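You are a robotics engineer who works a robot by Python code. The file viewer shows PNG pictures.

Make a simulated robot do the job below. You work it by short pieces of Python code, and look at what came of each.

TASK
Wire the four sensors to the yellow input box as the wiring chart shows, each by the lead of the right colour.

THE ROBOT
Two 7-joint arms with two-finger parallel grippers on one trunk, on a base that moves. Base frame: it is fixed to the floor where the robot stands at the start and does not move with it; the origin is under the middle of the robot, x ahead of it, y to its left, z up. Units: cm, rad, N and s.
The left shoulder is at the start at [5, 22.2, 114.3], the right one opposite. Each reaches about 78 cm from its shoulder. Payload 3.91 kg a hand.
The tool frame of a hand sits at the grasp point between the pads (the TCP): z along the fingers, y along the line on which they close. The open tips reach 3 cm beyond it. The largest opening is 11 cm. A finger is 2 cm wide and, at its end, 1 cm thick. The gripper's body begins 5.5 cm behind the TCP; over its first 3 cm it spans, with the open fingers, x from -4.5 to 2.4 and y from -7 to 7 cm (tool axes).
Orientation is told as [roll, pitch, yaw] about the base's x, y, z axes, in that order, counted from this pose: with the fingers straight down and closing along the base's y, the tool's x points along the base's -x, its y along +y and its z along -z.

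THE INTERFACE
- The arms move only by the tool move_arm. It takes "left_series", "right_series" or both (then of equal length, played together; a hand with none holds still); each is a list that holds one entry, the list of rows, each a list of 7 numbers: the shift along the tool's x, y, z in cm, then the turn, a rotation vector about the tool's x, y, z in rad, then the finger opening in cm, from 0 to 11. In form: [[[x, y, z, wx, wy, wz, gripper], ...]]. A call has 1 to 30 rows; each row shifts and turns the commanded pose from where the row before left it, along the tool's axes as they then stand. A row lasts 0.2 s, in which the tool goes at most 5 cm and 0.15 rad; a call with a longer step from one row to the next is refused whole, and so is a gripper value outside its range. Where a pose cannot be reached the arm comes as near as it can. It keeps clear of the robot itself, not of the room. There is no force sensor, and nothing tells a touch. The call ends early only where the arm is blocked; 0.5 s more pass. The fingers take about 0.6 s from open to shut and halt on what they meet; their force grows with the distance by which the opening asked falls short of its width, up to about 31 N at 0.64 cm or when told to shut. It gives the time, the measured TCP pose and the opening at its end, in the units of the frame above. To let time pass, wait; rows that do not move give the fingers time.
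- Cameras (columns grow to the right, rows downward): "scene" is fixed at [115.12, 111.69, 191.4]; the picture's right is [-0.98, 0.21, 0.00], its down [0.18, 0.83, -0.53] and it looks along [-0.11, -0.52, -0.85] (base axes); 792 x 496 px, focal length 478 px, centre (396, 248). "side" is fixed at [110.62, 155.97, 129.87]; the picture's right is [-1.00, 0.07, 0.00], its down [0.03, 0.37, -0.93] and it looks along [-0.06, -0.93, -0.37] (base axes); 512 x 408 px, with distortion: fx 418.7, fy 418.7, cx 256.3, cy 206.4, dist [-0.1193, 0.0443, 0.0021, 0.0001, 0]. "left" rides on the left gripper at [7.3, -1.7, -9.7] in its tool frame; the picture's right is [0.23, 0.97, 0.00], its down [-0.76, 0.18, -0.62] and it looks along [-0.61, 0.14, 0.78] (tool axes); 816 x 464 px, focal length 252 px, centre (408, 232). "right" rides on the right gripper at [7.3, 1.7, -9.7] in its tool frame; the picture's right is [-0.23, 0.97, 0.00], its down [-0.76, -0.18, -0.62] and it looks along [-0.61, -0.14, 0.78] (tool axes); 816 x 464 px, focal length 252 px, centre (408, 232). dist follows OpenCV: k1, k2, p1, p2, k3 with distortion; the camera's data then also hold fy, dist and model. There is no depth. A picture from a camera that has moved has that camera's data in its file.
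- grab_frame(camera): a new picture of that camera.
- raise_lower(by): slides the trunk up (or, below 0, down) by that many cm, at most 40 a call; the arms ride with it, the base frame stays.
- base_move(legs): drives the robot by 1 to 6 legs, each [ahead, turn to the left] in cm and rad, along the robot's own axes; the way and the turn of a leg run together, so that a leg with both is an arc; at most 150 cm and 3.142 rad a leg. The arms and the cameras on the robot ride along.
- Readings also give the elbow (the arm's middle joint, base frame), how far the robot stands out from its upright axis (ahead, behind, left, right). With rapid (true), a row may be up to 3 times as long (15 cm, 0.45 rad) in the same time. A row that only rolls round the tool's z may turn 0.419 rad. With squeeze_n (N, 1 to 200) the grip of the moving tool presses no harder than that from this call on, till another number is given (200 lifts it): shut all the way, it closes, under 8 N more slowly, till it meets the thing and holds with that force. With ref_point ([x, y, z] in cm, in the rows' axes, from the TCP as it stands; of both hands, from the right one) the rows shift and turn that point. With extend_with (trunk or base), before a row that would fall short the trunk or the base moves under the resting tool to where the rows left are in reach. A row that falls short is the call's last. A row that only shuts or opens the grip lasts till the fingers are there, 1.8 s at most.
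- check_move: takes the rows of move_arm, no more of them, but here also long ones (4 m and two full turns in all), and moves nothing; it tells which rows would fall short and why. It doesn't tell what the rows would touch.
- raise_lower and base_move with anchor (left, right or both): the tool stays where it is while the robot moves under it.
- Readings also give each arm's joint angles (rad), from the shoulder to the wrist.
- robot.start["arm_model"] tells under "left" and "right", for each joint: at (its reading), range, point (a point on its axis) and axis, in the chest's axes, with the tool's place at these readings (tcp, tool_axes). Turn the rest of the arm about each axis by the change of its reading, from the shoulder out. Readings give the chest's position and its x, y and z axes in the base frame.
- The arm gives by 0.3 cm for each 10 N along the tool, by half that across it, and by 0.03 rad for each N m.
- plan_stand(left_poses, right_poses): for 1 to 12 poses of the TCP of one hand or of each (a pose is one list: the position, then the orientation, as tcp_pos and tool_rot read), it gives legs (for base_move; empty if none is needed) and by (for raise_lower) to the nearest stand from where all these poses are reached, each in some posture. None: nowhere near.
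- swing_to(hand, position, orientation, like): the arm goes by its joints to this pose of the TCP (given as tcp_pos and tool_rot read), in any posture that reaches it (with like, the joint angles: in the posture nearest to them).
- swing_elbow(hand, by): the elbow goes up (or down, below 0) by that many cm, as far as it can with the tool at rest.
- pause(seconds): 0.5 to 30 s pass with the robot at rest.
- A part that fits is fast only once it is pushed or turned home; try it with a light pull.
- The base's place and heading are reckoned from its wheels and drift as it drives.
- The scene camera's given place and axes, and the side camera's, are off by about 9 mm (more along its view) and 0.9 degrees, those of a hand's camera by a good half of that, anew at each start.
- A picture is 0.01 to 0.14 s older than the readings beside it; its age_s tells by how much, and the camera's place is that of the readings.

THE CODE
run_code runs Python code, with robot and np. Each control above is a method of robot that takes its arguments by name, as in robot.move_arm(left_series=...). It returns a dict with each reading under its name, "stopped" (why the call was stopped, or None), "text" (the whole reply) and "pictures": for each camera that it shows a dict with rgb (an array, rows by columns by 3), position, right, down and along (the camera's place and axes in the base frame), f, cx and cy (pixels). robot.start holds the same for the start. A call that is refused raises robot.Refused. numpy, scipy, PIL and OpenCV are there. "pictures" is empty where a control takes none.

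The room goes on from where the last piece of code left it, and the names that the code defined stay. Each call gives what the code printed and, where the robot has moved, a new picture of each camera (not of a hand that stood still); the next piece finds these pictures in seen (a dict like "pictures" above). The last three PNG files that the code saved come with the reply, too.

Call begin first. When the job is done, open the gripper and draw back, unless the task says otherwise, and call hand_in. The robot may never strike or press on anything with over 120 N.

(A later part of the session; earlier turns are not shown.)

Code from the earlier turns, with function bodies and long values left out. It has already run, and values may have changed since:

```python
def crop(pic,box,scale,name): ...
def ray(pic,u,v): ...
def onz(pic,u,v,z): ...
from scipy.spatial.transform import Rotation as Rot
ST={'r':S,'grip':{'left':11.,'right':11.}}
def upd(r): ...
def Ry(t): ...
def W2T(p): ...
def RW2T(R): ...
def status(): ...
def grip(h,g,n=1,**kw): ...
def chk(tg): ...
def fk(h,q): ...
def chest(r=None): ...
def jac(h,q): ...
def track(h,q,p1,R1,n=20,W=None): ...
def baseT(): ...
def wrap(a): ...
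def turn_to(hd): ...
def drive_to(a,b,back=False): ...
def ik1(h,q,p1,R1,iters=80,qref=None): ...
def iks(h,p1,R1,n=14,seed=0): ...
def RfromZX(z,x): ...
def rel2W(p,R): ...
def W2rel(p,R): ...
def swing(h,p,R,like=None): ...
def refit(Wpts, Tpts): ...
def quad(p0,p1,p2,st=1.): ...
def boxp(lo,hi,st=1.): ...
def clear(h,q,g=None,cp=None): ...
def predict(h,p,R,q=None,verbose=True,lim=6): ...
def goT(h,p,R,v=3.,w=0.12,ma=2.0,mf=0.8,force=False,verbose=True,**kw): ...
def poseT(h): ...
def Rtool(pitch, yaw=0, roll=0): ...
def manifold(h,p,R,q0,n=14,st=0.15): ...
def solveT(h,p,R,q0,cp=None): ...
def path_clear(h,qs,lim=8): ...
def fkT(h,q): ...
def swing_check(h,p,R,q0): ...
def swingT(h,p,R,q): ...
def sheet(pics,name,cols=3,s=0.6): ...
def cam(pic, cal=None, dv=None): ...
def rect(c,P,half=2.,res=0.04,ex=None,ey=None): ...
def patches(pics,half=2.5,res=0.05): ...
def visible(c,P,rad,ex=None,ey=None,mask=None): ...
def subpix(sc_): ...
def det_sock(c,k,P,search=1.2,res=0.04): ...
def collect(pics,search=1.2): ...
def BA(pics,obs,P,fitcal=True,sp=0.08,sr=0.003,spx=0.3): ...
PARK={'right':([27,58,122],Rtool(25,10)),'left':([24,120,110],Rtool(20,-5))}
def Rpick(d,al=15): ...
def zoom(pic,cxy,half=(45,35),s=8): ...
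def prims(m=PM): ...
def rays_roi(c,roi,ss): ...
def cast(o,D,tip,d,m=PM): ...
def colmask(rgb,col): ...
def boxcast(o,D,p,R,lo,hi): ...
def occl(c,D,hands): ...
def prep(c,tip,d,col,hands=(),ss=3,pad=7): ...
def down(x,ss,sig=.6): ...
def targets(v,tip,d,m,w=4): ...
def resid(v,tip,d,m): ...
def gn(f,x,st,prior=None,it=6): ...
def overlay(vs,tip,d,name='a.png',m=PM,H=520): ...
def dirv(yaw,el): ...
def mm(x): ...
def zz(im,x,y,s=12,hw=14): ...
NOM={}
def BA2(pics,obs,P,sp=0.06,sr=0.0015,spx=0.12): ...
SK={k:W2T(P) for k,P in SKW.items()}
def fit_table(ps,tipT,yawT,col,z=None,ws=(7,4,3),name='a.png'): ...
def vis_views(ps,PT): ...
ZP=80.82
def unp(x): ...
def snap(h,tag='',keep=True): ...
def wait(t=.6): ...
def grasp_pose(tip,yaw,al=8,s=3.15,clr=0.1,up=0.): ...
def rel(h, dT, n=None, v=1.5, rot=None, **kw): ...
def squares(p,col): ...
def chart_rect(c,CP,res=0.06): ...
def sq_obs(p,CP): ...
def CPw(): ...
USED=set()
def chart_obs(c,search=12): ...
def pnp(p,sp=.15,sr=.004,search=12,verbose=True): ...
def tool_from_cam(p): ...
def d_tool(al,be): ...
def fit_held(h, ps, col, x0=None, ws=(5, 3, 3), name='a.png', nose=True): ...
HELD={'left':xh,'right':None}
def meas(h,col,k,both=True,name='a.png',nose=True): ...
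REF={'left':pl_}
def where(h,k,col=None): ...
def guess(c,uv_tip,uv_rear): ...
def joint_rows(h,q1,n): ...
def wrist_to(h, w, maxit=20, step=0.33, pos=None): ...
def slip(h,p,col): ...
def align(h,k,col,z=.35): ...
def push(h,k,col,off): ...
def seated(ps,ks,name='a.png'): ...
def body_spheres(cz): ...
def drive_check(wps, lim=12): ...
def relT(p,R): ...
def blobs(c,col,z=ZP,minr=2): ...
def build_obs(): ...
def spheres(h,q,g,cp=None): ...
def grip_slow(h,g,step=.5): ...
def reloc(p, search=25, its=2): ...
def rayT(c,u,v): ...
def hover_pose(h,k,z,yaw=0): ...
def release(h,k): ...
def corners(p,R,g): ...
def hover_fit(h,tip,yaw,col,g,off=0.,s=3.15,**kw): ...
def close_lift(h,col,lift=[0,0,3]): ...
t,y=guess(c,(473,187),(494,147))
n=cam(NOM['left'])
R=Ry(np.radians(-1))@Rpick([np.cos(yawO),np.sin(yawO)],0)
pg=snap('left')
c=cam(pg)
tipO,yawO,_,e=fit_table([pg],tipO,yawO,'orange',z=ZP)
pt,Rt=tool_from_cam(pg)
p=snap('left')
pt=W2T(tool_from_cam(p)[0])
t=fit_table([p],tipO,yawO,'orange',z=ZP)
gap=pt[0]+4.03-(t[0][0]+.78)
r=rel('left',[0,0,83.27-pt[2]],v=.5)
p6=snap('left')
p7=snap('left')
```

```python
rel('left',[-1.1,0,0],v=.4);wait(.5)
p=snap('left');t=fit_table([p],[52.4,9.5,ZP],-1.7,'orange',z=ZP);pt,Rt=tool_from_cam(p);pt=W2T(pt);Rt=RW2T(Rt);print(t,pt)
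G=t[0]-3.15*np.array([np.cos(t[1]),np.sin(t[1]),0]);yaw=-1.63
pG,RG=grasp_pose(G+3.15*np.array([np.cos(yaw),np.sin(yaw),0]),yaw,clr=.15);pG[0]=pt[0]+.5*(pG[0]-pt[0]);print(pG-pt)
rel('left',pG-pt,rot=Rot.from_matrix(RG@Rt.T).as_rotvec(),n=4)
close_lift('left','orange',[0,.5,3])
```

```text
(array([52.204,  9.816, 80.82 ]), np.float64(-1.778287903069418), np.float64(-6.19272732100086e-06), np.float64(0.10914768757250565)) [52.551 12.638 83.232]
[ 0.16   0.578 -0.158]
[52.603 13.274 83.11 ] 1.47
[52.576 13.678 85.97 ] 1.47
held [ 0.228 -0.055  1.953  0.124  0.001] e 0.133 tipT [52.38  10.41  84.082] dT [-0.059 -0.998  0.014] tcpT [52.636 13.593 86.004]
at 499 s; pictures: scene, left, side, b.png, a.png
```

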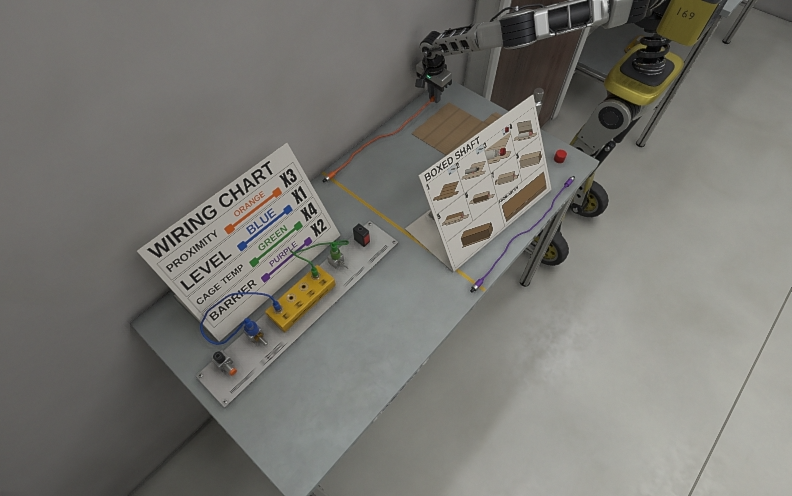

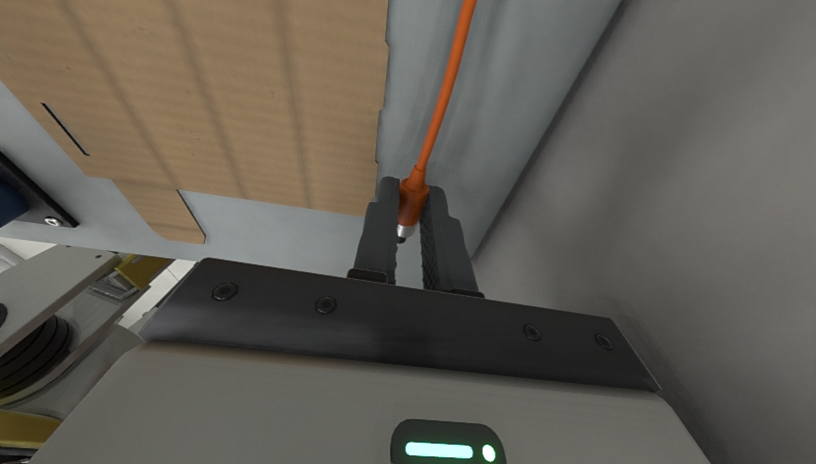

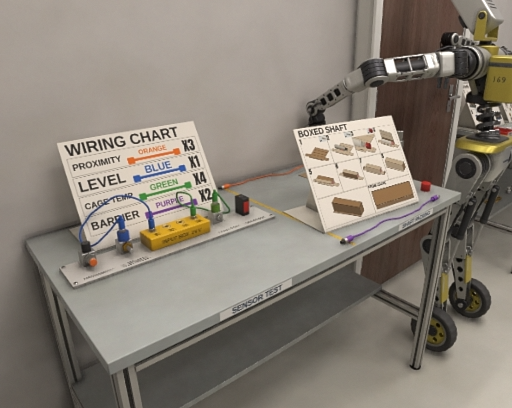

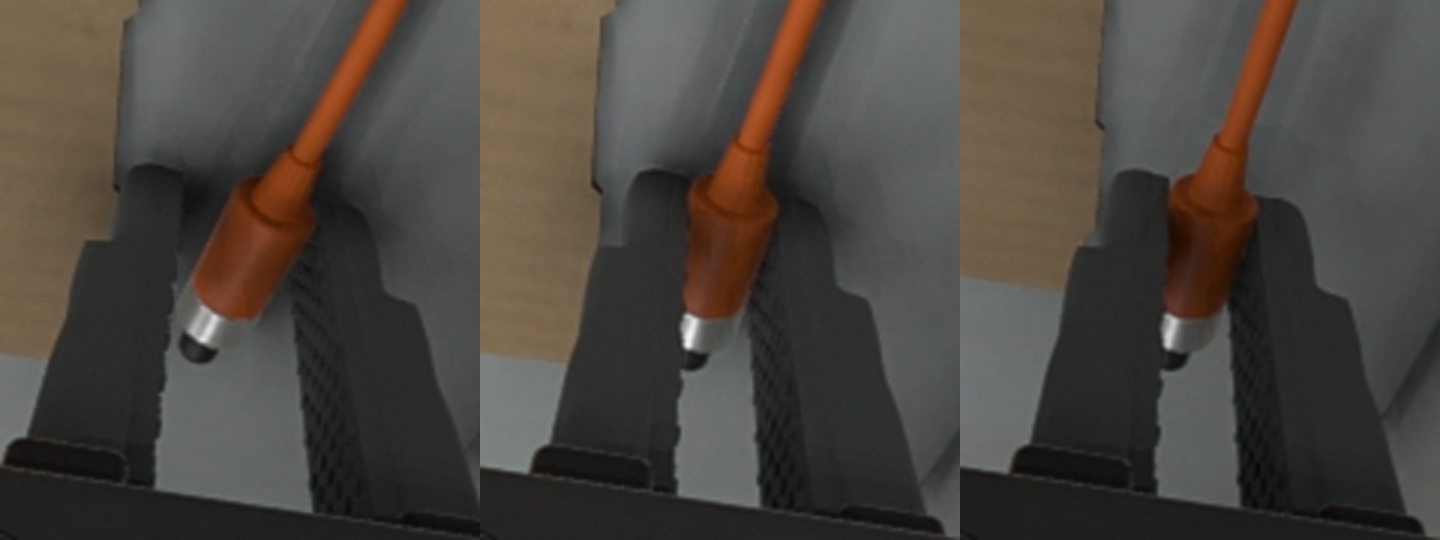

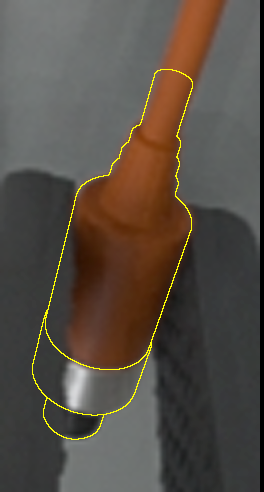

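```python
goT('left',[52.3,16,98],Ry(np.radians(-20))@Rpick([0,-1],0),v=1.5,ma=1.3)
goT('left',[52,20,112],Ry(np.radians(-35))@Rpick([0,-1],0),v=1.5)
Rc_=Ry(np.radians(-60))@Rpick([0,-1],0)
goT('left',[52,24,125],Rc_,v=1.5)
goT('left',[51,24,137],Rc_,v=1.2);wait(2)
Rc_=Ry(np.radians(-85))@Rpick([0,-1],0)
goT('left',[49,10,151],Rc_,v=1.5)
goT('left',[48,-6,162],Rc_,v=1.5);wait(1.5);status()
drive_check([(-50,-32.2,0)],lim=9)
```

```text
left pred q [ 1.762  1.415 -2.025  1.603  1.517 -0.961 -1.357] err 0.0 {'table/fing': 4.1, 'wall/fing': 5.4, 'wall/body': 1.7}
left pred q [ 1.92   1.607 -1.762  1.665  1.534 -1.12  -1.502] err 0.0 {'wall/fing': 5.3, 'wall/body': 4.6}
left pred q [ 2.007  1.707 -1.561  1.625  1.625 -0.971 -1.667] err 0.0 {'wall/fing': 5.0}
left pred q [ 2.119  1.492 -1.298  1.405  1.568 -1.342 -1.661] err 0.0 {'wall/fing': 4.9}
left pred q [ 2.21   1.372 -1.141  1.767  1.329 -1.21  -1.166] err 0.0 {}
left pred q [ 2.467  0.829 -1.192  1.566  1.184 -1.5   -0.894] err 0.0 {}
  off left [-0.083  0.043  0.32 ] 0.009
left W [ 66.74 -36.32 162.31] T [ 47.929  -6.076 162.31 ] rpy [ 1.486 -0.007 -2.511] g 1.46 elbowT [ 24.021  10.531 140.86 ] q [ 2.499  0.824 -1.223  1.553  1.203 -1.489 -0.885]
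right W [ 23.23 -51.22 112.8 ] T [ 34.223 -49.977 112.8  ] rpy [ 0.    -0.088  0.623] g 2.02 elbowT [ 27.502 -79.308 126.   ] q [ 1.712  1.038 -1.335  2.41   1.904 -1.663 -0.152]
base [21.04, -18.14, -0.937] T [  6.248 -32.186] 0.001 chest z 123.17 out [44.5, 29.3, 49.8, 53.1] t 521.1
('left', 'door') (6.5, 'body', [6.2, -32.2, 0.0])
('right', 'door') (7.9, 'body', [6.2, -32.2, 0.0])
('body', 'table') (8.0, 12, [6.2, -32.2, 0.0])
('body', 'legs') (2.7, 16, [2.5, -32.2, 0.0])
at 521 s; pictures: scene, left, side
```

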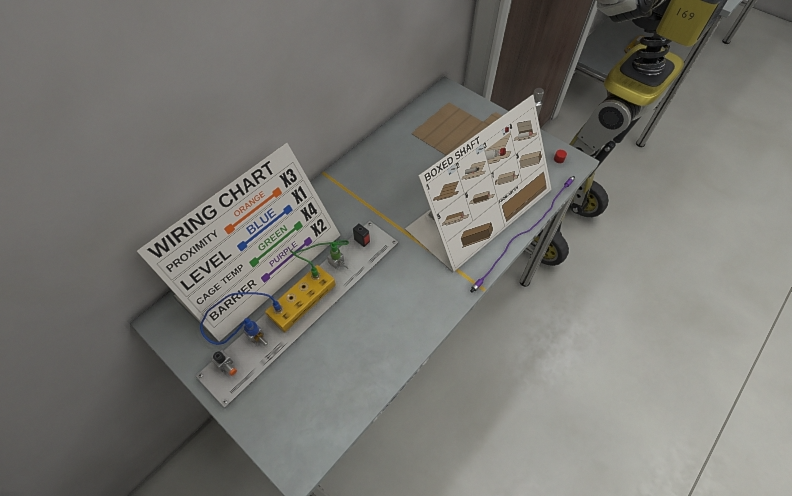

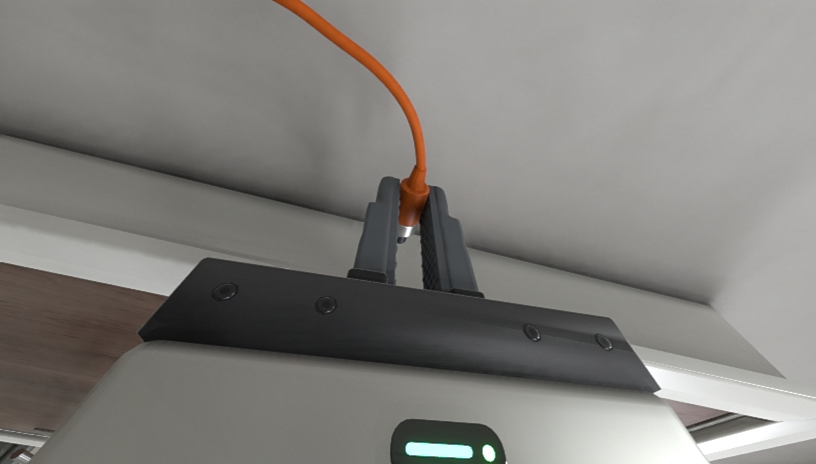

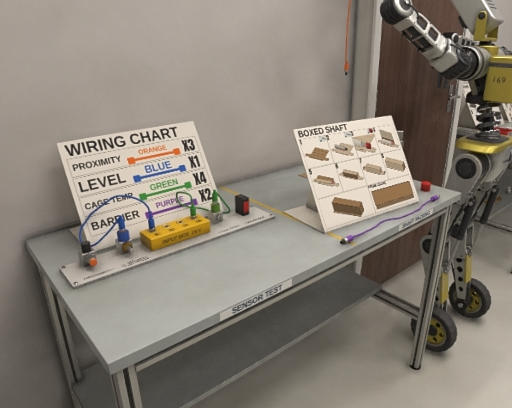

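```python
r=upd(robot.base_move(legs=[[-55,0]]));assert not r['stopped']
ST['grip']['right']=11
goT('right',*relT([40,-20,118],Rtool(55,20)))
goT('right',*relT([46,-18,120],Rtool(25,5)))
r=drive_to(-51,55)
if not r['stopped']: r=turn_to(.6)
status();p=snap('right');c=cam(p)
```

```text
right pred q [ 1.674  1.149 -1.249  2.323  1.435 -1.434 -2.299] err 0.0 {}
right pred q [ 1.549  1.025 -1.324  2.413  0.642 -1.406 -1.829] err 0.0 {}
  off right [-0.069 -0.118  0.28 ] 0.007
left W [107.17  91.36 162.14] T [-31.146 102.016 162.14 ] rpy [ 1.486 -0.009 -1.862] g 1.47 elbowT [-60.043 101.042 140.64 ] q [ 2.501  0.813 -1.22   1.534  1.201 -1.491 -0.895]
right W [ 99.05  48.13 120.27] T [ -1.081  69.91  120.27 ] rpy [-0.007  1.139  2.929] g 10.97 elbowT [ -2.716  32.04  123.22 ] q [ 1.597  1.031 -1.351  2.41   0.663 -1.398 -1.819]
base [59.87, 78.41, -0.292] T [-48.666  56.212] 0.646 chest z 122.6 out [49.7, 29.3, 49.6, 52.9] t 561.3
at 562 s; pictures: scene, right, left, side
```

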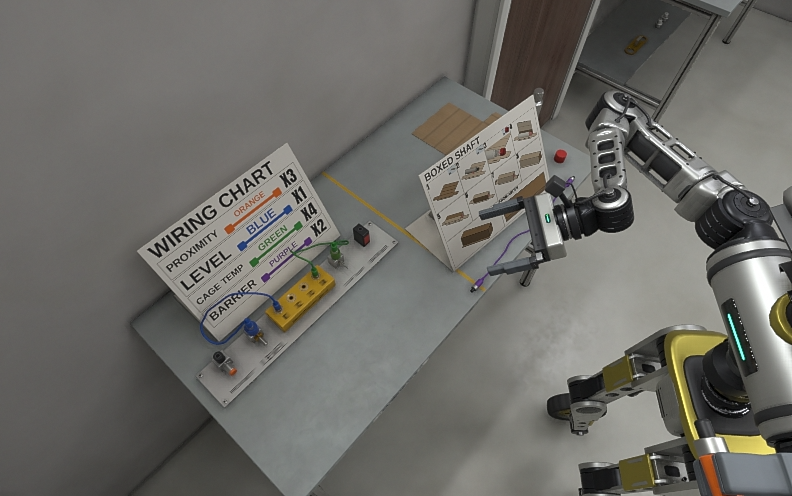

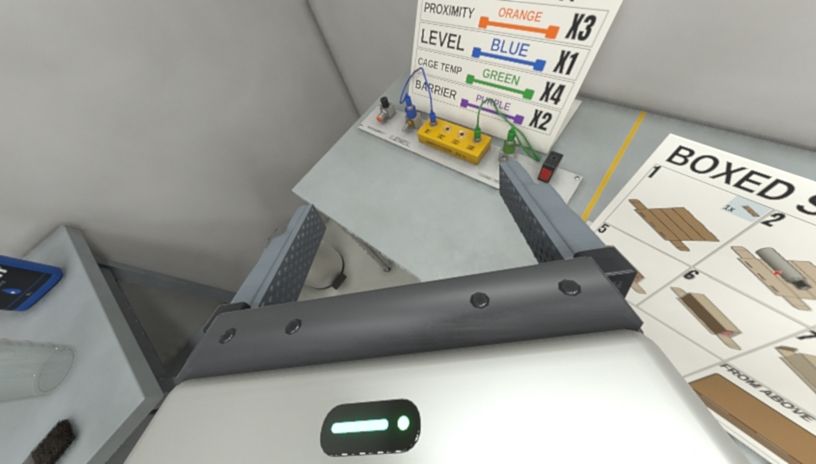

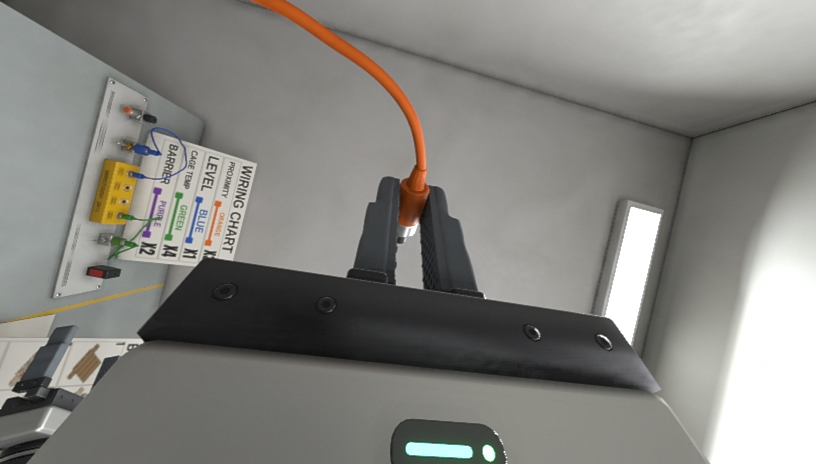

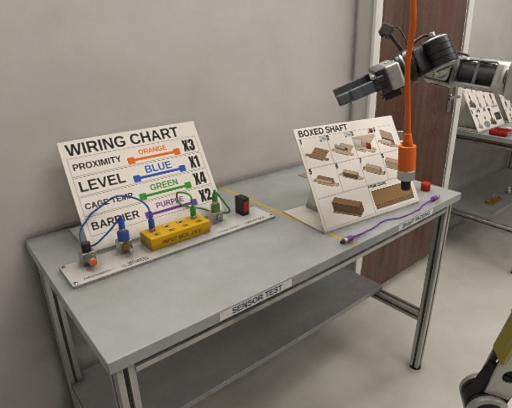

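```python
Wp=[onz(c,384,99,86.45),onz(c,557,155,86.45),onz(c,464,103,85),onz(c,519,119,85)];print([W2T(w) for w in Wp])
refit(Wp,[SK['prox'][:2],SK['barrier'][:2],[41.19,95.53],[41.19,80.85]]);assert reloc(p);status()
a,b,h=baseT();hd=np.arctan2(80-b,-31-a)
drive_check([(a,b,hd),(-31,80,hd),(-31,80,0)],lim=9)
r=drive_to(-31,80)
if not r['stopped']: r=turn_to(0.)
p=snap('right');ok=reloc(p,40,3);status()
```

```text
[array([ 37.793, 115.546,  86.45 ]), array([37.706, 68.505, 86.45 ]), array([45.776, 94.857, 85.   ]), array([45.628, 80.08 , 85.   ])]
reloc 25 shift [-0.266  0.158] -0.0171 px 0.04087931747730522
reloc 25 shift [0.001 0.   ] -0.0001 px 0.054293605056216165
left W [107.17  91.36 162.14] T [-35.732 101.388 162.14 ] rpy [ 1.486 -0.009 -1.862] g 1.47 elbowT [-64.604  99.838 140.64 ] q [ 2.501  0.813 -1.22   1.534  1.201 -1.491 -0.895]
right W [ 99.05  48.13 120.27] T [ -5.033  69.887 120.27 ] rpy [-0.007  1.139  2.929] g 10.97 elbowT [ -5.913  31.992 123.22 ] q [ 1.597  1.031 -1.351  2.41   0.663 -1.398 -1.819]
base [59.87, 78.41, -0.292] T [-52.335  55.243] 0.666 chest z 122.6 out [49.7, 29.3, 49.6, 52.9] t 561.3
('body', 'bench') (5.4, 12, [-31.0, 80.0, 0.4])
('body', 'benchlow') (6.5, 16, [-31.0, 80.0, 0.6])
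reloc 21 shift [0.62  1.014] 0.019 px 0.02683983521220057
reloc 21 shift [ 0.002 -0.003] -0.0003 px 0.03774761461230014
reloc 21 shift [ 0. -0.] -0.0 px 0.03662423307865481
left W [137.44  57.04 162.3 ] T [ 10.457 105.92  162.3  ] rpy [ 1.486 -0.006 -2.507] g 1.47 elbowT [-13.49  122.114 140.63 ] q [ 2.501  0.813 -1.216  1.534  1.201 -1.492 -0.895]
right W [104.88  27.44 120.25] T [ 15.136  62.165 120.25 ] rpy [-0.006  1.136  2.285] g 10.97 elbowT [ -8.668  32.707 123.69 ] q [ 1.595  1.031 -1.351  2.412  0.663 -1.398 -1.819]
base [92.1, 74.87, -0.942] T [-30.696  79.841] -0.002 chest z 122.69 out [49.7, 29.3, 49.6, 53.0] t 572.2
at 573 s; pictures: scene, right, left, side
```

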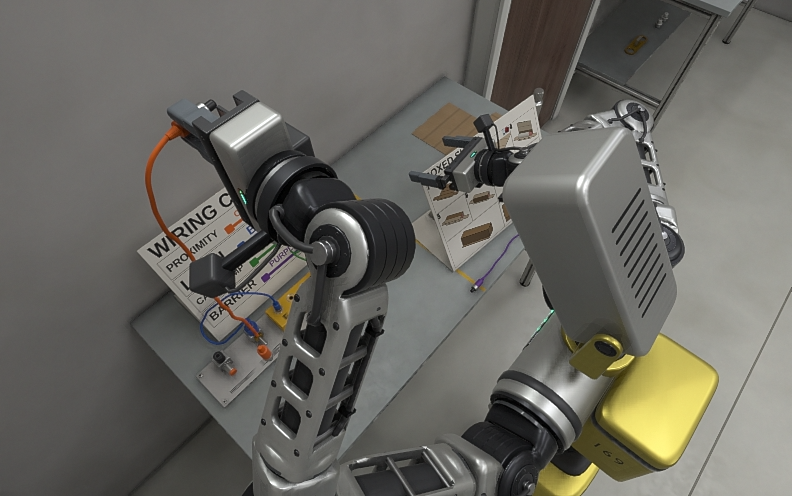

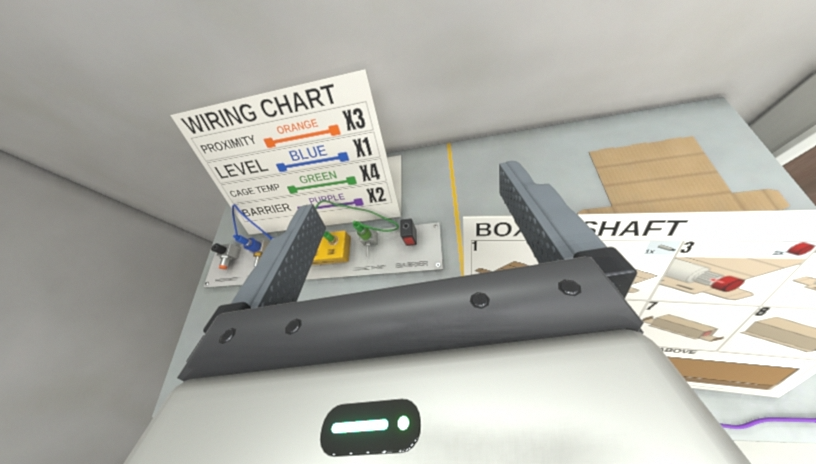

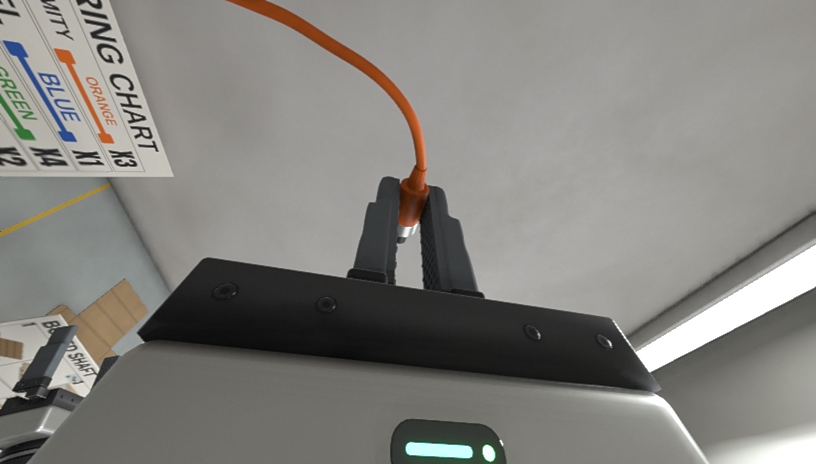

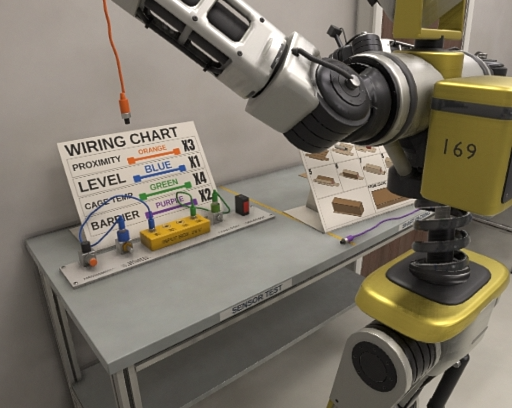

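```python
PARK['right']=([20,53,124],Rtool(25,0));goT('right',*PARK['right'])
goT('left',[12,99,140],Rtool(15,-20,-70),v=2)
goT('left',[8,93,131],Rtool(38,-45,-10),v=1.5,w=.08)
goT('left',[6,87,127],Rtool(33,-48,10),v=1.2,w=.08);wait(2)
goT('left',[6.5,87,120],Rtool(33,-48,10),v=.8)
goT('left',[9,89,113],Rtool(28,-42,15),v=1.);wait(1);status()
```

```text
right pred q [ 1.648  1.205 -1.3    2.192  0.829 -1.215 -2.068] err 0.0 {}
left pred q [ 2.133  1.16  -1.271  2.188  1.315 -1.145 -1.052] err 0.0 {}
left pred q [ 2.042  1.099 -1.296  2.179  1.797 -1.158 -2.509] err 0.0 {}
left pred q [ 1.951  1.019 -1.327  2.365  1.528 -0.993 -2.601] err 0.0 {}
left pred q [ 1.814  1.06  -1.46   2.464  1.25  -0.883 -2.518] err 0.0 {}
left pred q [ 1.537  1.134 -1.562  2.494  0.708 -0.773 -2.406] err 0.0 {}
left W [122.71  48.3  112.96] T [  8.819  88.87  112.96 ] rpy [-0.454  1.021  0.949] g 1.47 elbowT [-11.181 127.933 121.96 ] q [ 1.529  1.126 -1.553  2.494  0.707 -0.782 -2.405]
right W [100.11  18.26 123.97] T [ 19.731  52.897 123.97 ] rpy [-0.003  1.134  2.201] g 10.97 elbowT [-13.376  30.029 123.85 ] q [ 1.639  1.204 -1.279  2.194  0.836 -1.223 -2.073]
base [92.1, 74.88, -0.942] T [-30.704  79.847] -0.002 chest z 122.5 out [53.8, 29.3, 53.9, 55.8] t 595.6
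at 596 s; pictures: scene, right, left, side
```

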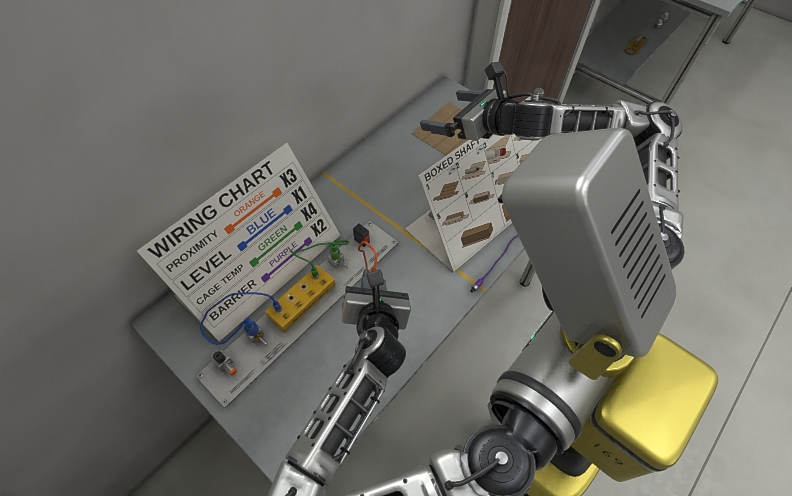

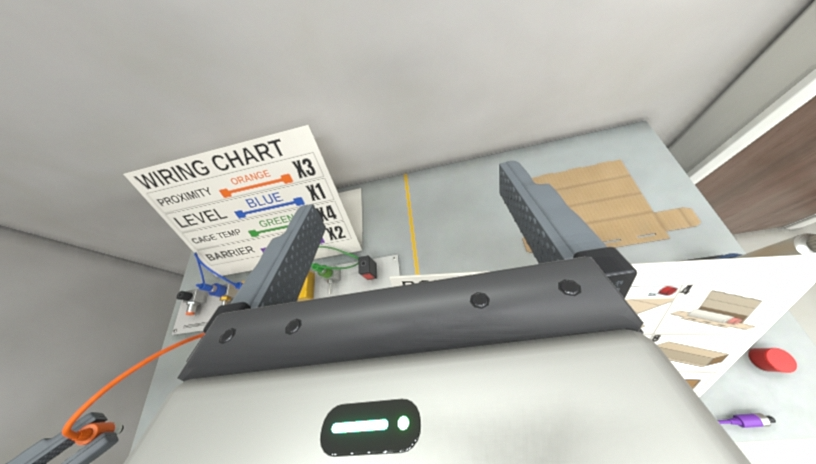

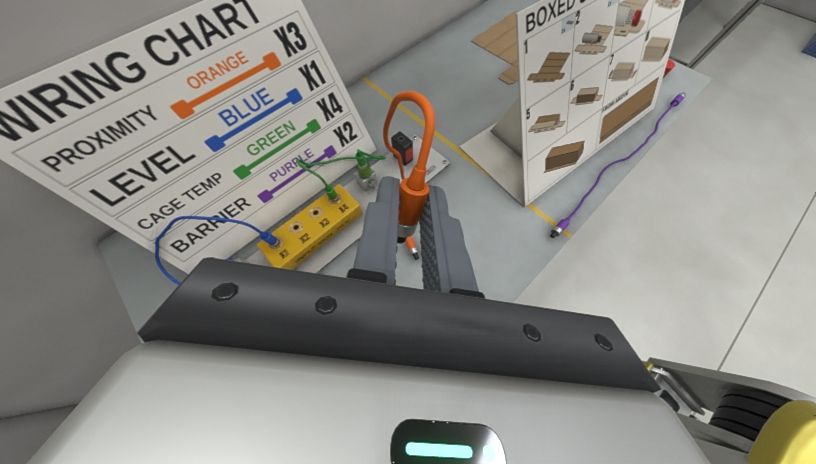

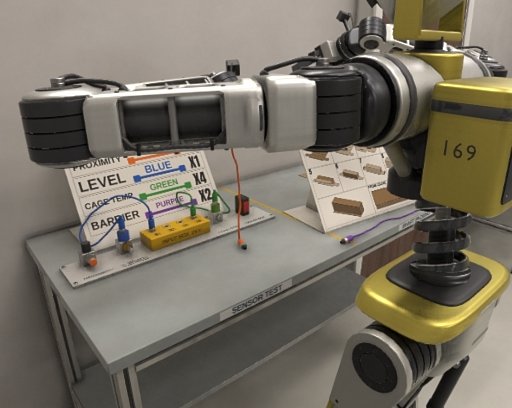

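```python
goT('left',[14,92,104],Rtool(15,-35,25),v=1.)
goT('left',[22,93,101],Rtool(5,-12,20),v=1.);
goT('right',[16,67,121],Rtool(20,30))
goT('right',[15,73,100],Rtool(8,42),ma=3);wait(.5)
pl_=snap('left');pr_=snap('right');reloc(pl_,15);pnp(pl_);pnp(pr_)
HELD['left'],tipT,dT=fit_held('left',[pl_,pr_],'orange',HELD['left']);REF['left']=pl_;status()
```

```text
left pred q [ 1.005  1.128 -1.498  2.272 -0.257 -0.559 -2.096] err 0.0 {}
left pred q [ 0.792  0.809 -1.348  1.968 -0.607 -0.923 -1.83 ] err 0.0 {}
right pred q [ 1.528  1.093 -1.316  2.329  0.771 -0.88  -2.136] err 0.0 {}
right pred q [ 0.655  0.891 -1.239  2.069 -0.548 -0.383 -1.652] err 0.0 {'sign/body': 5.3}
reloc 25 shift [ 0.213 -0.101] 0.0025 px 0.039858094502065455
reloc 25 shift [-0.001  0.002] -0.0001 px 0.03677348886603227
left pnp 25 1 med px 0.03 sock px [0.015] dvT [ 0.009 -0.009 -0.018] [ 0. -0.  0.]
right pnp 25 0 med px 0.07 sock px [] dvT [ 0.106  0.074 -0.016] [-0.    -0.     0.001]
held [ 0.17  -0.018  2.16   0.1   -0.   ] e 0.165 tipT [24.371 93.534 98.324] dT [ 0.091  0.326 -0.941] tcpT [ 21.975  93.01  101.306]
left W [133.99  40.07 101.28] T [ 21.915  93.055 101.28 ] rpy [-1.327  1.216  0.648] g 1.47 elbowT [-10.076 122.271 108.47 ] q [ 0.806  0.812 -1.374  1.957 -0.623 -0.918 -1.798]
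right W [113.42  33.95 100.06] T [ 14.667  72.855 100.06 ] rpy [0.003 1.424 2.94 ] g 10.97 elbowT [-13.845  35.742 107.25 ] q [ 0.628  0.887 -1.22   2.054 -0.557 -0.367 -1.658]
base [92.1, 74.88, -0.942] T [-30.941  79.911] -0.005 chest z 123.12 out [56.3, 29.3, 48.8, 50.7] t 604.6
at 605 s; pictures: scene, right, left, side, a.png
```

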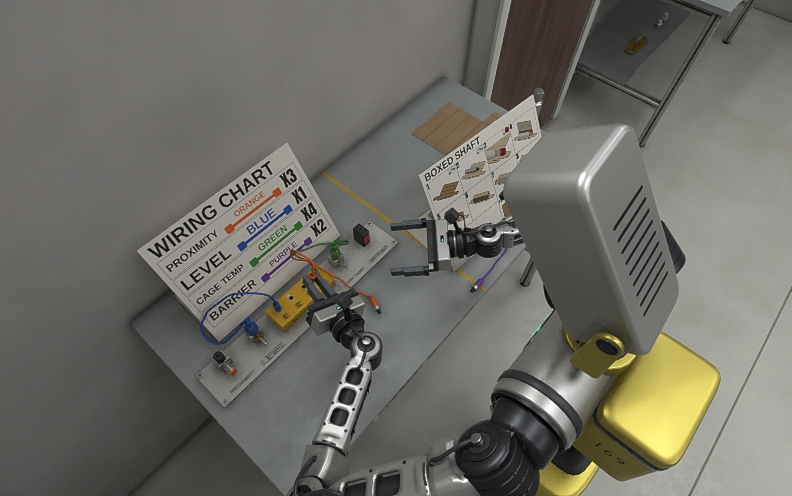

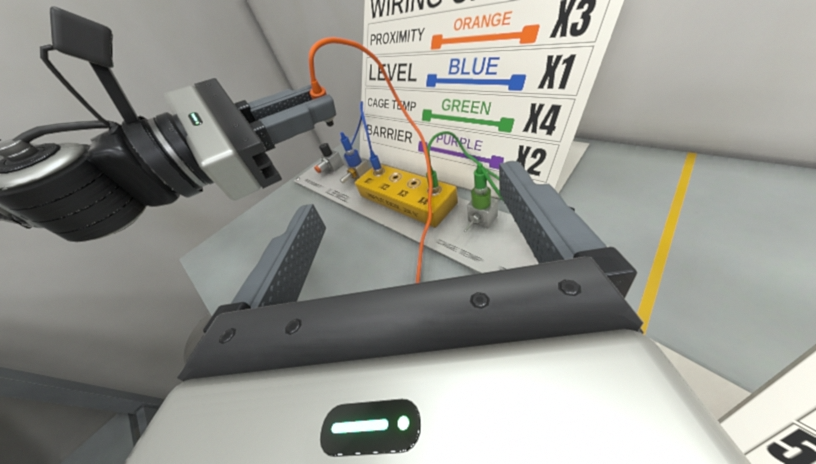

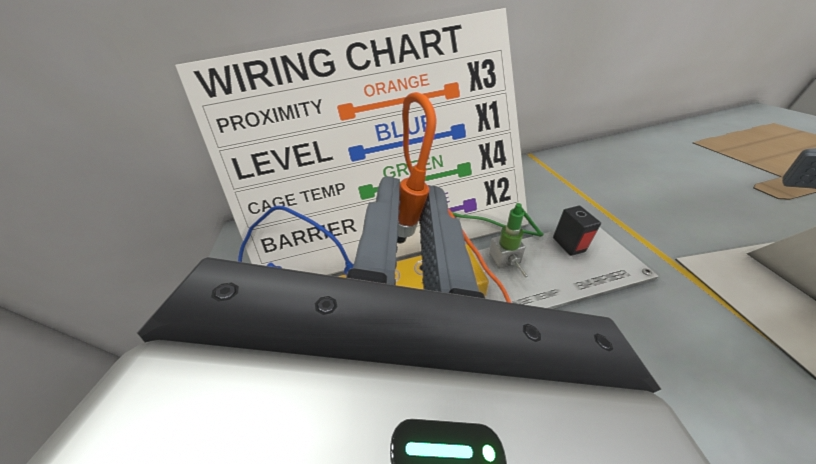

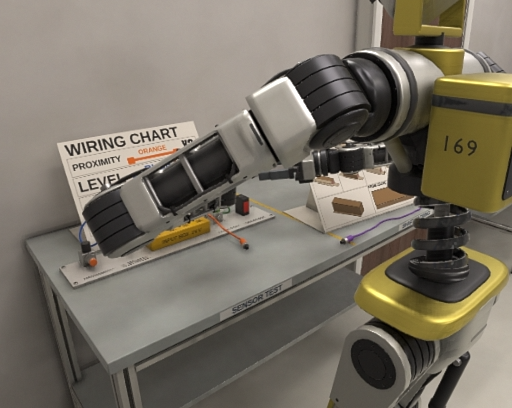

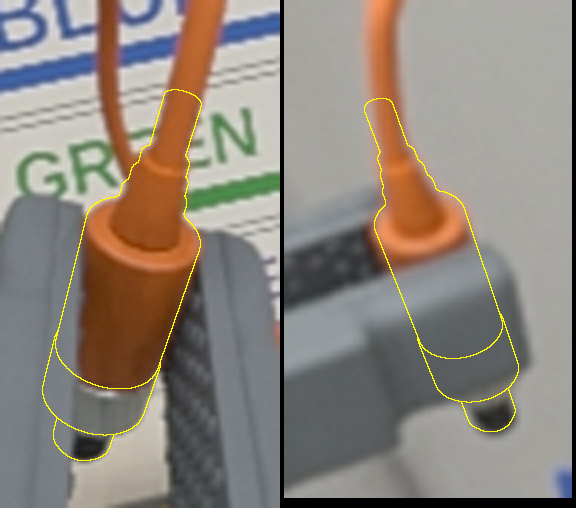

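```python
p,R=hover_pose('left','X3',2.,-2)
goT('left',p+[-5,1,4],Rtool(4,-5,10),v=1.);goT('left',p,R,v=.8)
off=align('left','X3','orange',z=.4)
pr_=snap('right');crop(pr_,(280,80,560,290),5,'a.png');crop(ST['own'],(300,100,540,300),5,'b.png')
```

```text
left pred q [ 0.689  0.572 -1.336  1.594 -0.834 -0.945 -1.492] err 0.0 {}
left pred q [ 0.702  0.374 -1.28   1.233 -0.901 -0.836 -1.232] err 0.0 {'table/body': 5.7, 'box/fing': 3.8, 'box/body': 4.7}
  off [0.061 0.025 1.848] tilt [ 0.    -0.007] readz 89.56 g 1.47 slip px [0.508 0.067]
  off [-0.117 -0.119  0.485] tilt [-0.001 -0.007] readz 88.16 g 1.47 slip px [0.5   0.119]
  off [-0.025 -0.018  0.358] tilt [ 0.    -0.006] readz 87.95 g 1.47 slip px [0.484 0.391]
at 611 s; pictures: scene, left, side, a.png, b.png
```

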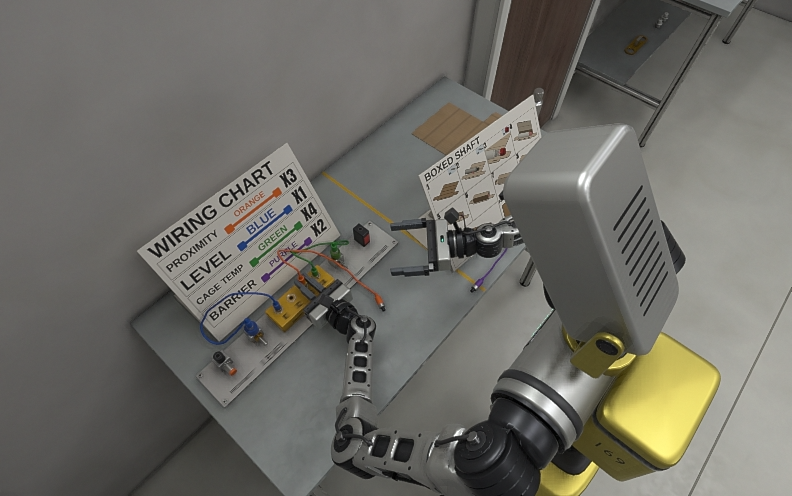

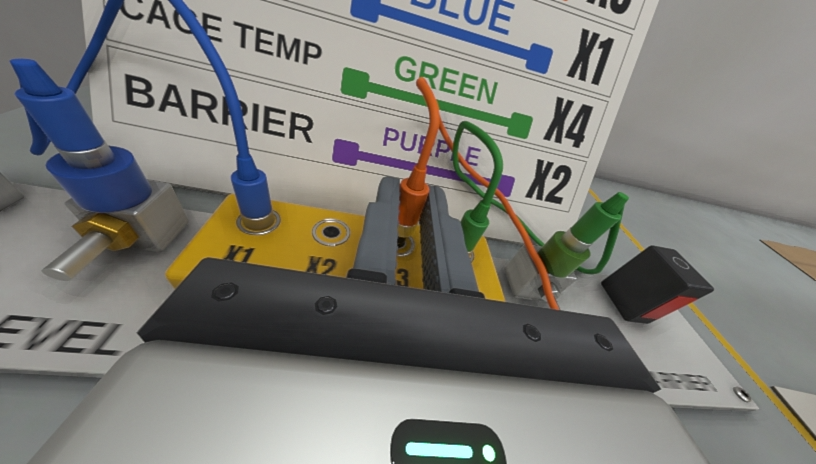

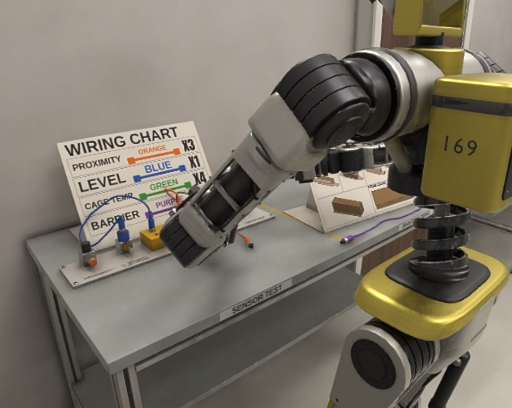

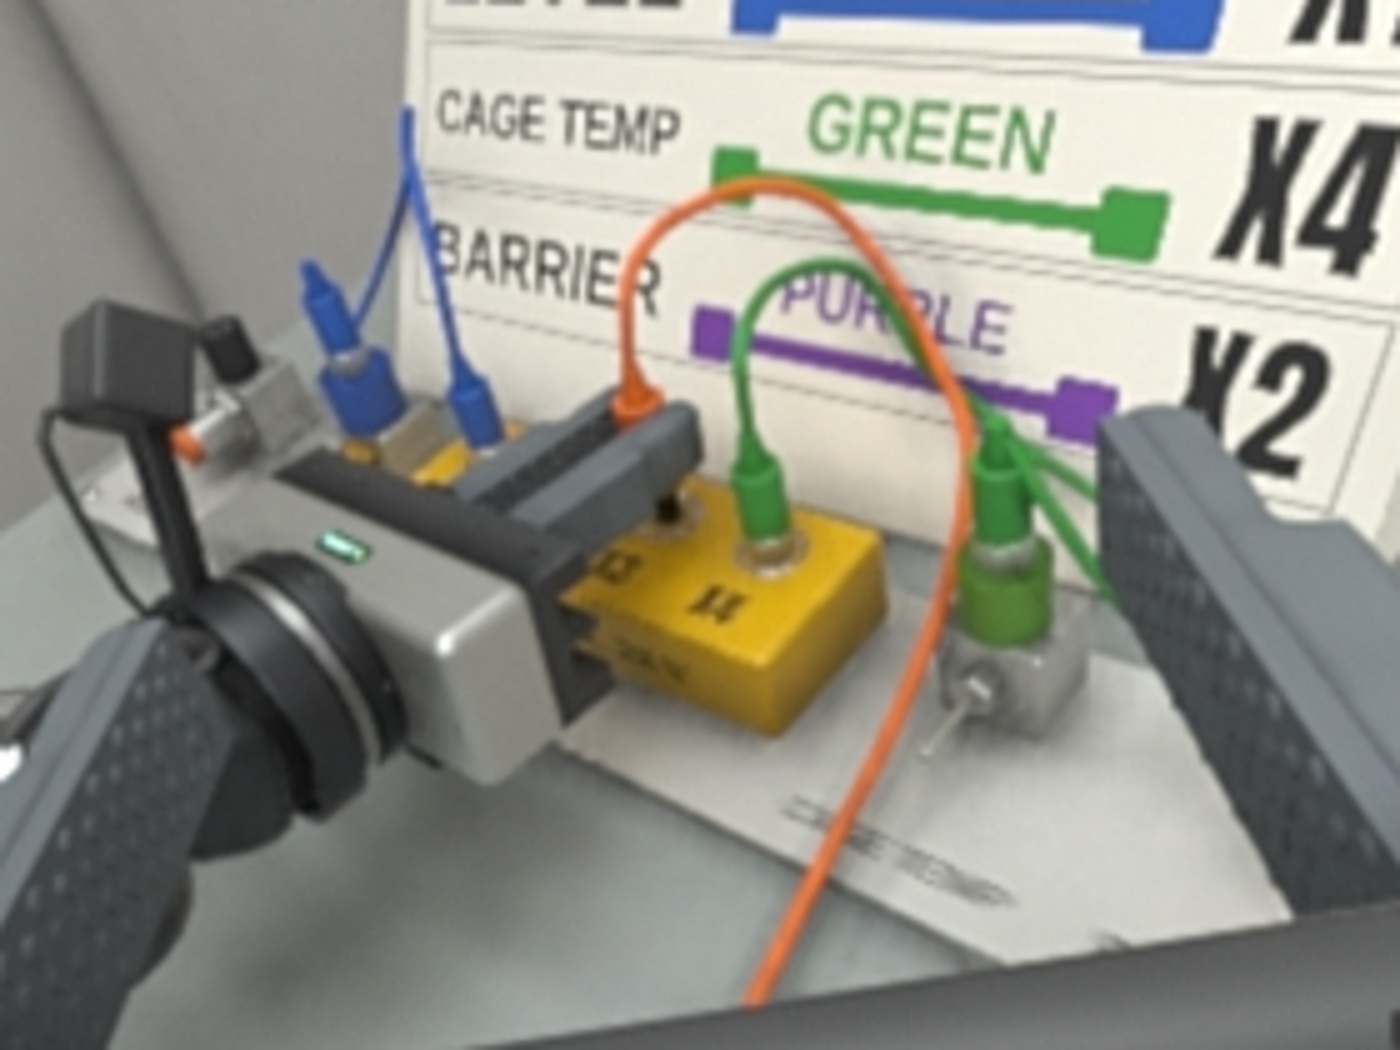

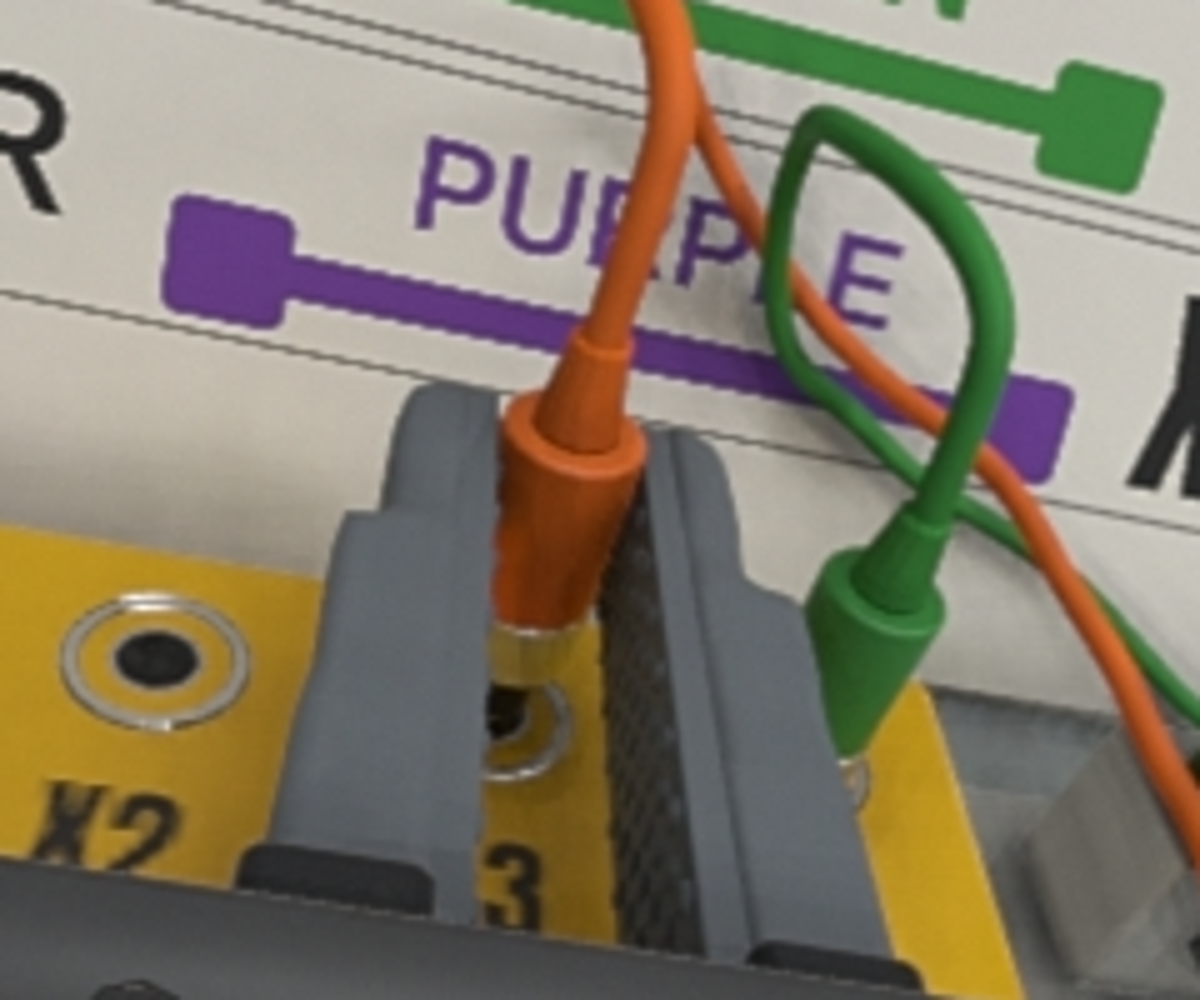

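```python
import inspect
print(status())
print(off)
pl=snap('left'); pr=snap('right')
from PIL import Image
Image.fromarray(pl['rgb']).save('a_l.png'); Image.fromarray(pr['rgb']).save('a_r.png')
```

```text
left W [136.91  32.12  87.95] T [30.051 90.701 87.95 ] rpy [0.061 1.468 2.231] g 1.47 elbowT [ -7.664 110.236 101.49 ] q [ 0.684  0.347 -1.281  1.171 -0.958 -0.824 -1.168]
right W [113.41  33.98 100.06] T [ 14.637  72.865 100.06 ] rpy [0.003 1.424 2.94 ] g 10.97 elbowT [-13.845  35.742 107.25 ] q [ 0.628  0.887 -1.22   2.054 -0.557 -0.367 -1.658]
base [92.1, 74.88, -0.942] T [-30.941  79.911] -0.005 chest z 123.12 out [64.3, 29.3, 37.7, 50.7] t 611.3
None
[-0.025 -0.018  0.358]
at 611 s; pictures: a_l.png, a_r.png
```

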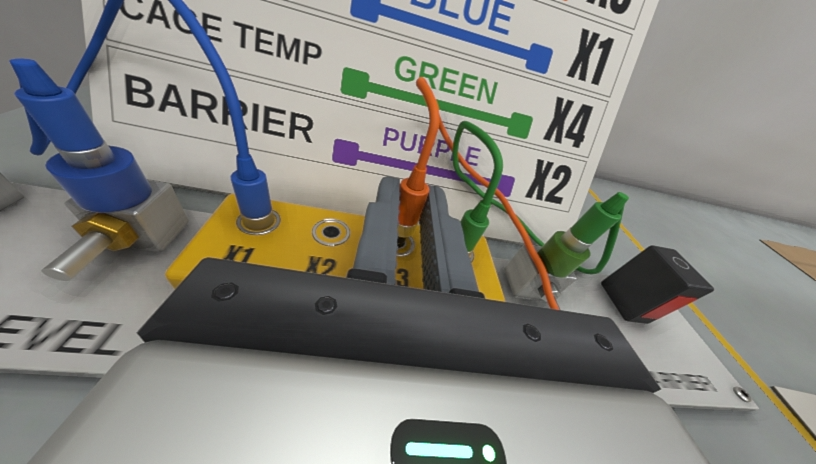

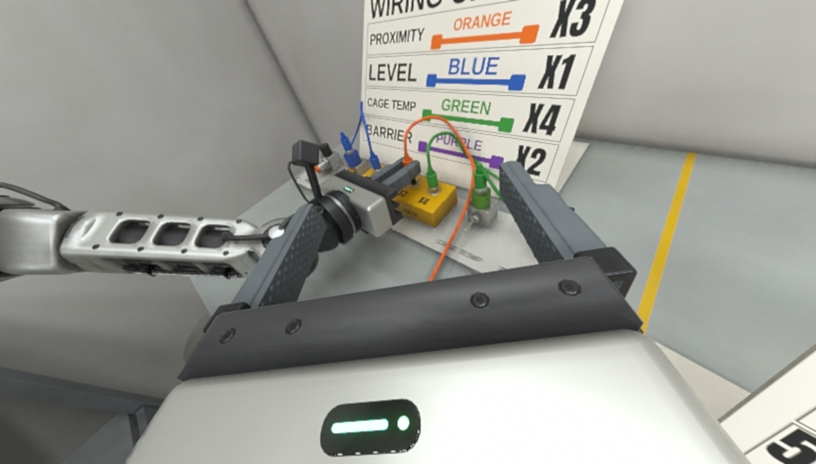

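```python
ok=push('left','X3','orange',off); print(ok); status()
```

```text
cmd 0.01  off [-0.087  0.03   0.047] tilt [ 0.    -0.006] readz 87.76 g 1.47 slip px [0.439 0.409]
cmd -0.34  off [-0.061  0.025 -0.165] tilt [ 0.001 -0.006] readz 87.51 g 1.47 slip px [0.357 0.481]
cmd -0.69  off [-0.067  0.025 -0.399] tilt [ 0.005 -0.007] readz 87.18 g 1.47 slip px [0.178 0.574]
cmd -0.94  off [-0.067  0.027 -0.463] tilt [ 0.007 -0.008] readz 87.24 g 1.47 slip px [0.161 0.632]
cmd -1.19  off [-0.064  0.025 -0.585] tilt [ 0.011 -0.007] readz 87.12 g 1.47 slip px [0.127 0.63 ]
cmd -1.44  off [-0.063  0.024 -0.933] tilt [ 0.009 -0.009] readz 86.66 g 1.47 slip px [0.153 0.603]
cmd -1.69  off [-0.058  0.024 -0.973] tilt [ 0.011 -0.007] readz 86.62 g 1.47 slip px [0.148 0.591]
cmd -1.94  off [-0.056  0.023 -0.975] tilt [ 0.014 -0.006] readz 86.62 g 1.47 slip px [0.13  0.607]
cmd -0.72  off [-0.067  0.024 -0.971] tilt [-0.007 -0.006] readz 86.67 g 1.47 slip px [0.16  0.646]
cmd -1.02  off [-0.066  0.025 -0.971] tilt [-0.005 -0.007] readz 86.66 g 1.47 slip px [0.161 0.644]
depth -0.9748342255425797 after pull -0.9706814066170182
True
left W [137.01  32.12  86.66] T [30.11  90.781 86.66 ] rpy [0.064 1.465 2.23 ] g 1.47 elbowT [ -7.714 109.578 101.03 ] q [ 0.675  0.325 -1.286  1.112 -1.002 -0.808 -1.115]
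right W [113.34  33.91 100.1 ] T [ 14.652  72.767 100.1  ] rpy [0.008 1.425 2.944] g 10.97 elbowT [-13.639  35.752 107.34 ] q [ 0.628  0.887 -1.222  2.054 -0.555 -0.367 -1.658]
base [92.1, 74.88, -0.942] T [-30.941  79.911] -0.005 chest z 123.18 out [64.3, 29.3, 37.0, 50.7] t 618.1
at 618 s; pictures: scene, left, side
```

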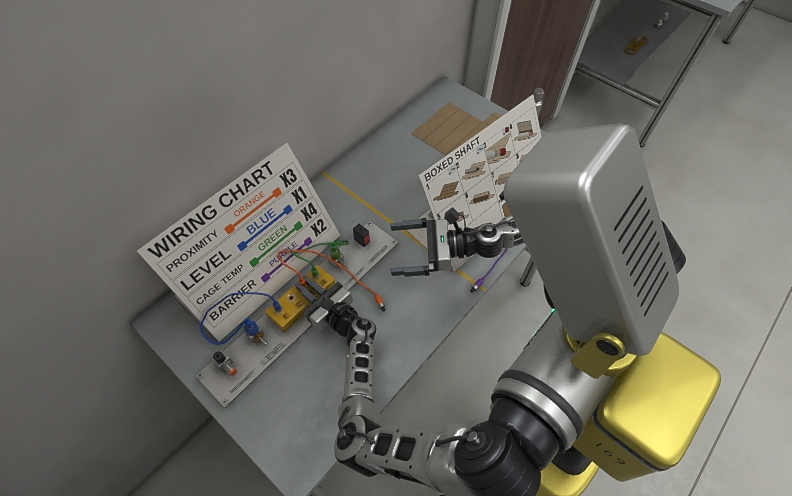

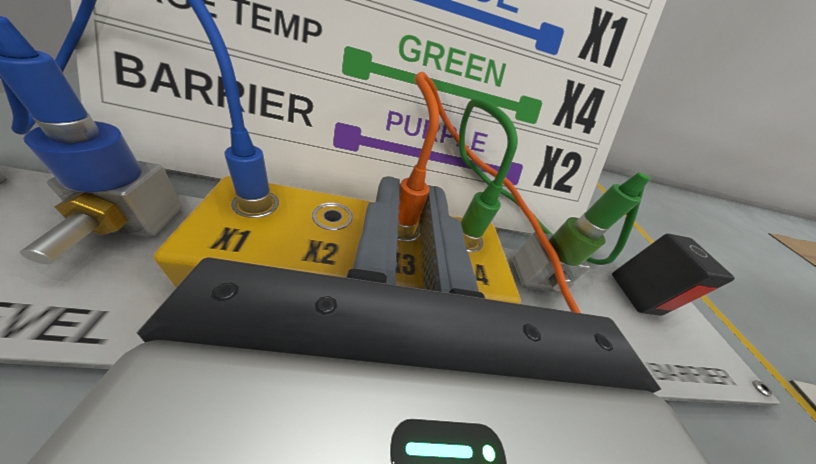

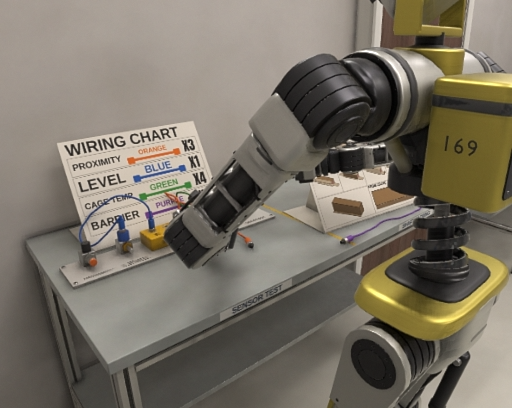

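```python
release('left','X3'); status(); print(USED)
pl=snap('left'); pr=snap('right')
Image.fromarray(pr['rgb']).save('a_r.png')
```

```text
left W [133.61  36.99  91.98] T [24.172 90.925 91.98 ] rpy [-0.001  1.47   2.166] g 2.74 elbowT [-10.451 114.567 101.46 ] q [ 0.614  0.511 -1.279  1.576 -0.841 -0.991 -1.379]
right W [113.36  33.88 100.05] T [ 14.688  72.765 100.05 ] rpy [0.003 1.423 2.94 ] g 10.97 elbowT [-13.639  35.752 107.34 ] q [ 0.628  0.887 -1.22   2.054 -0.557 -0.367 -1.658]
base [92.1, 74.87, -0.942] T [-30.933  79.905] -0.005 chest z 123.17 out [58.5, 29.3, 42.0, 50.7] t 621.2
{'X3', 'X4', 'level', 'temp', 'X1'}
at 621 s; pictures: scene, left, side, a_r.png
```

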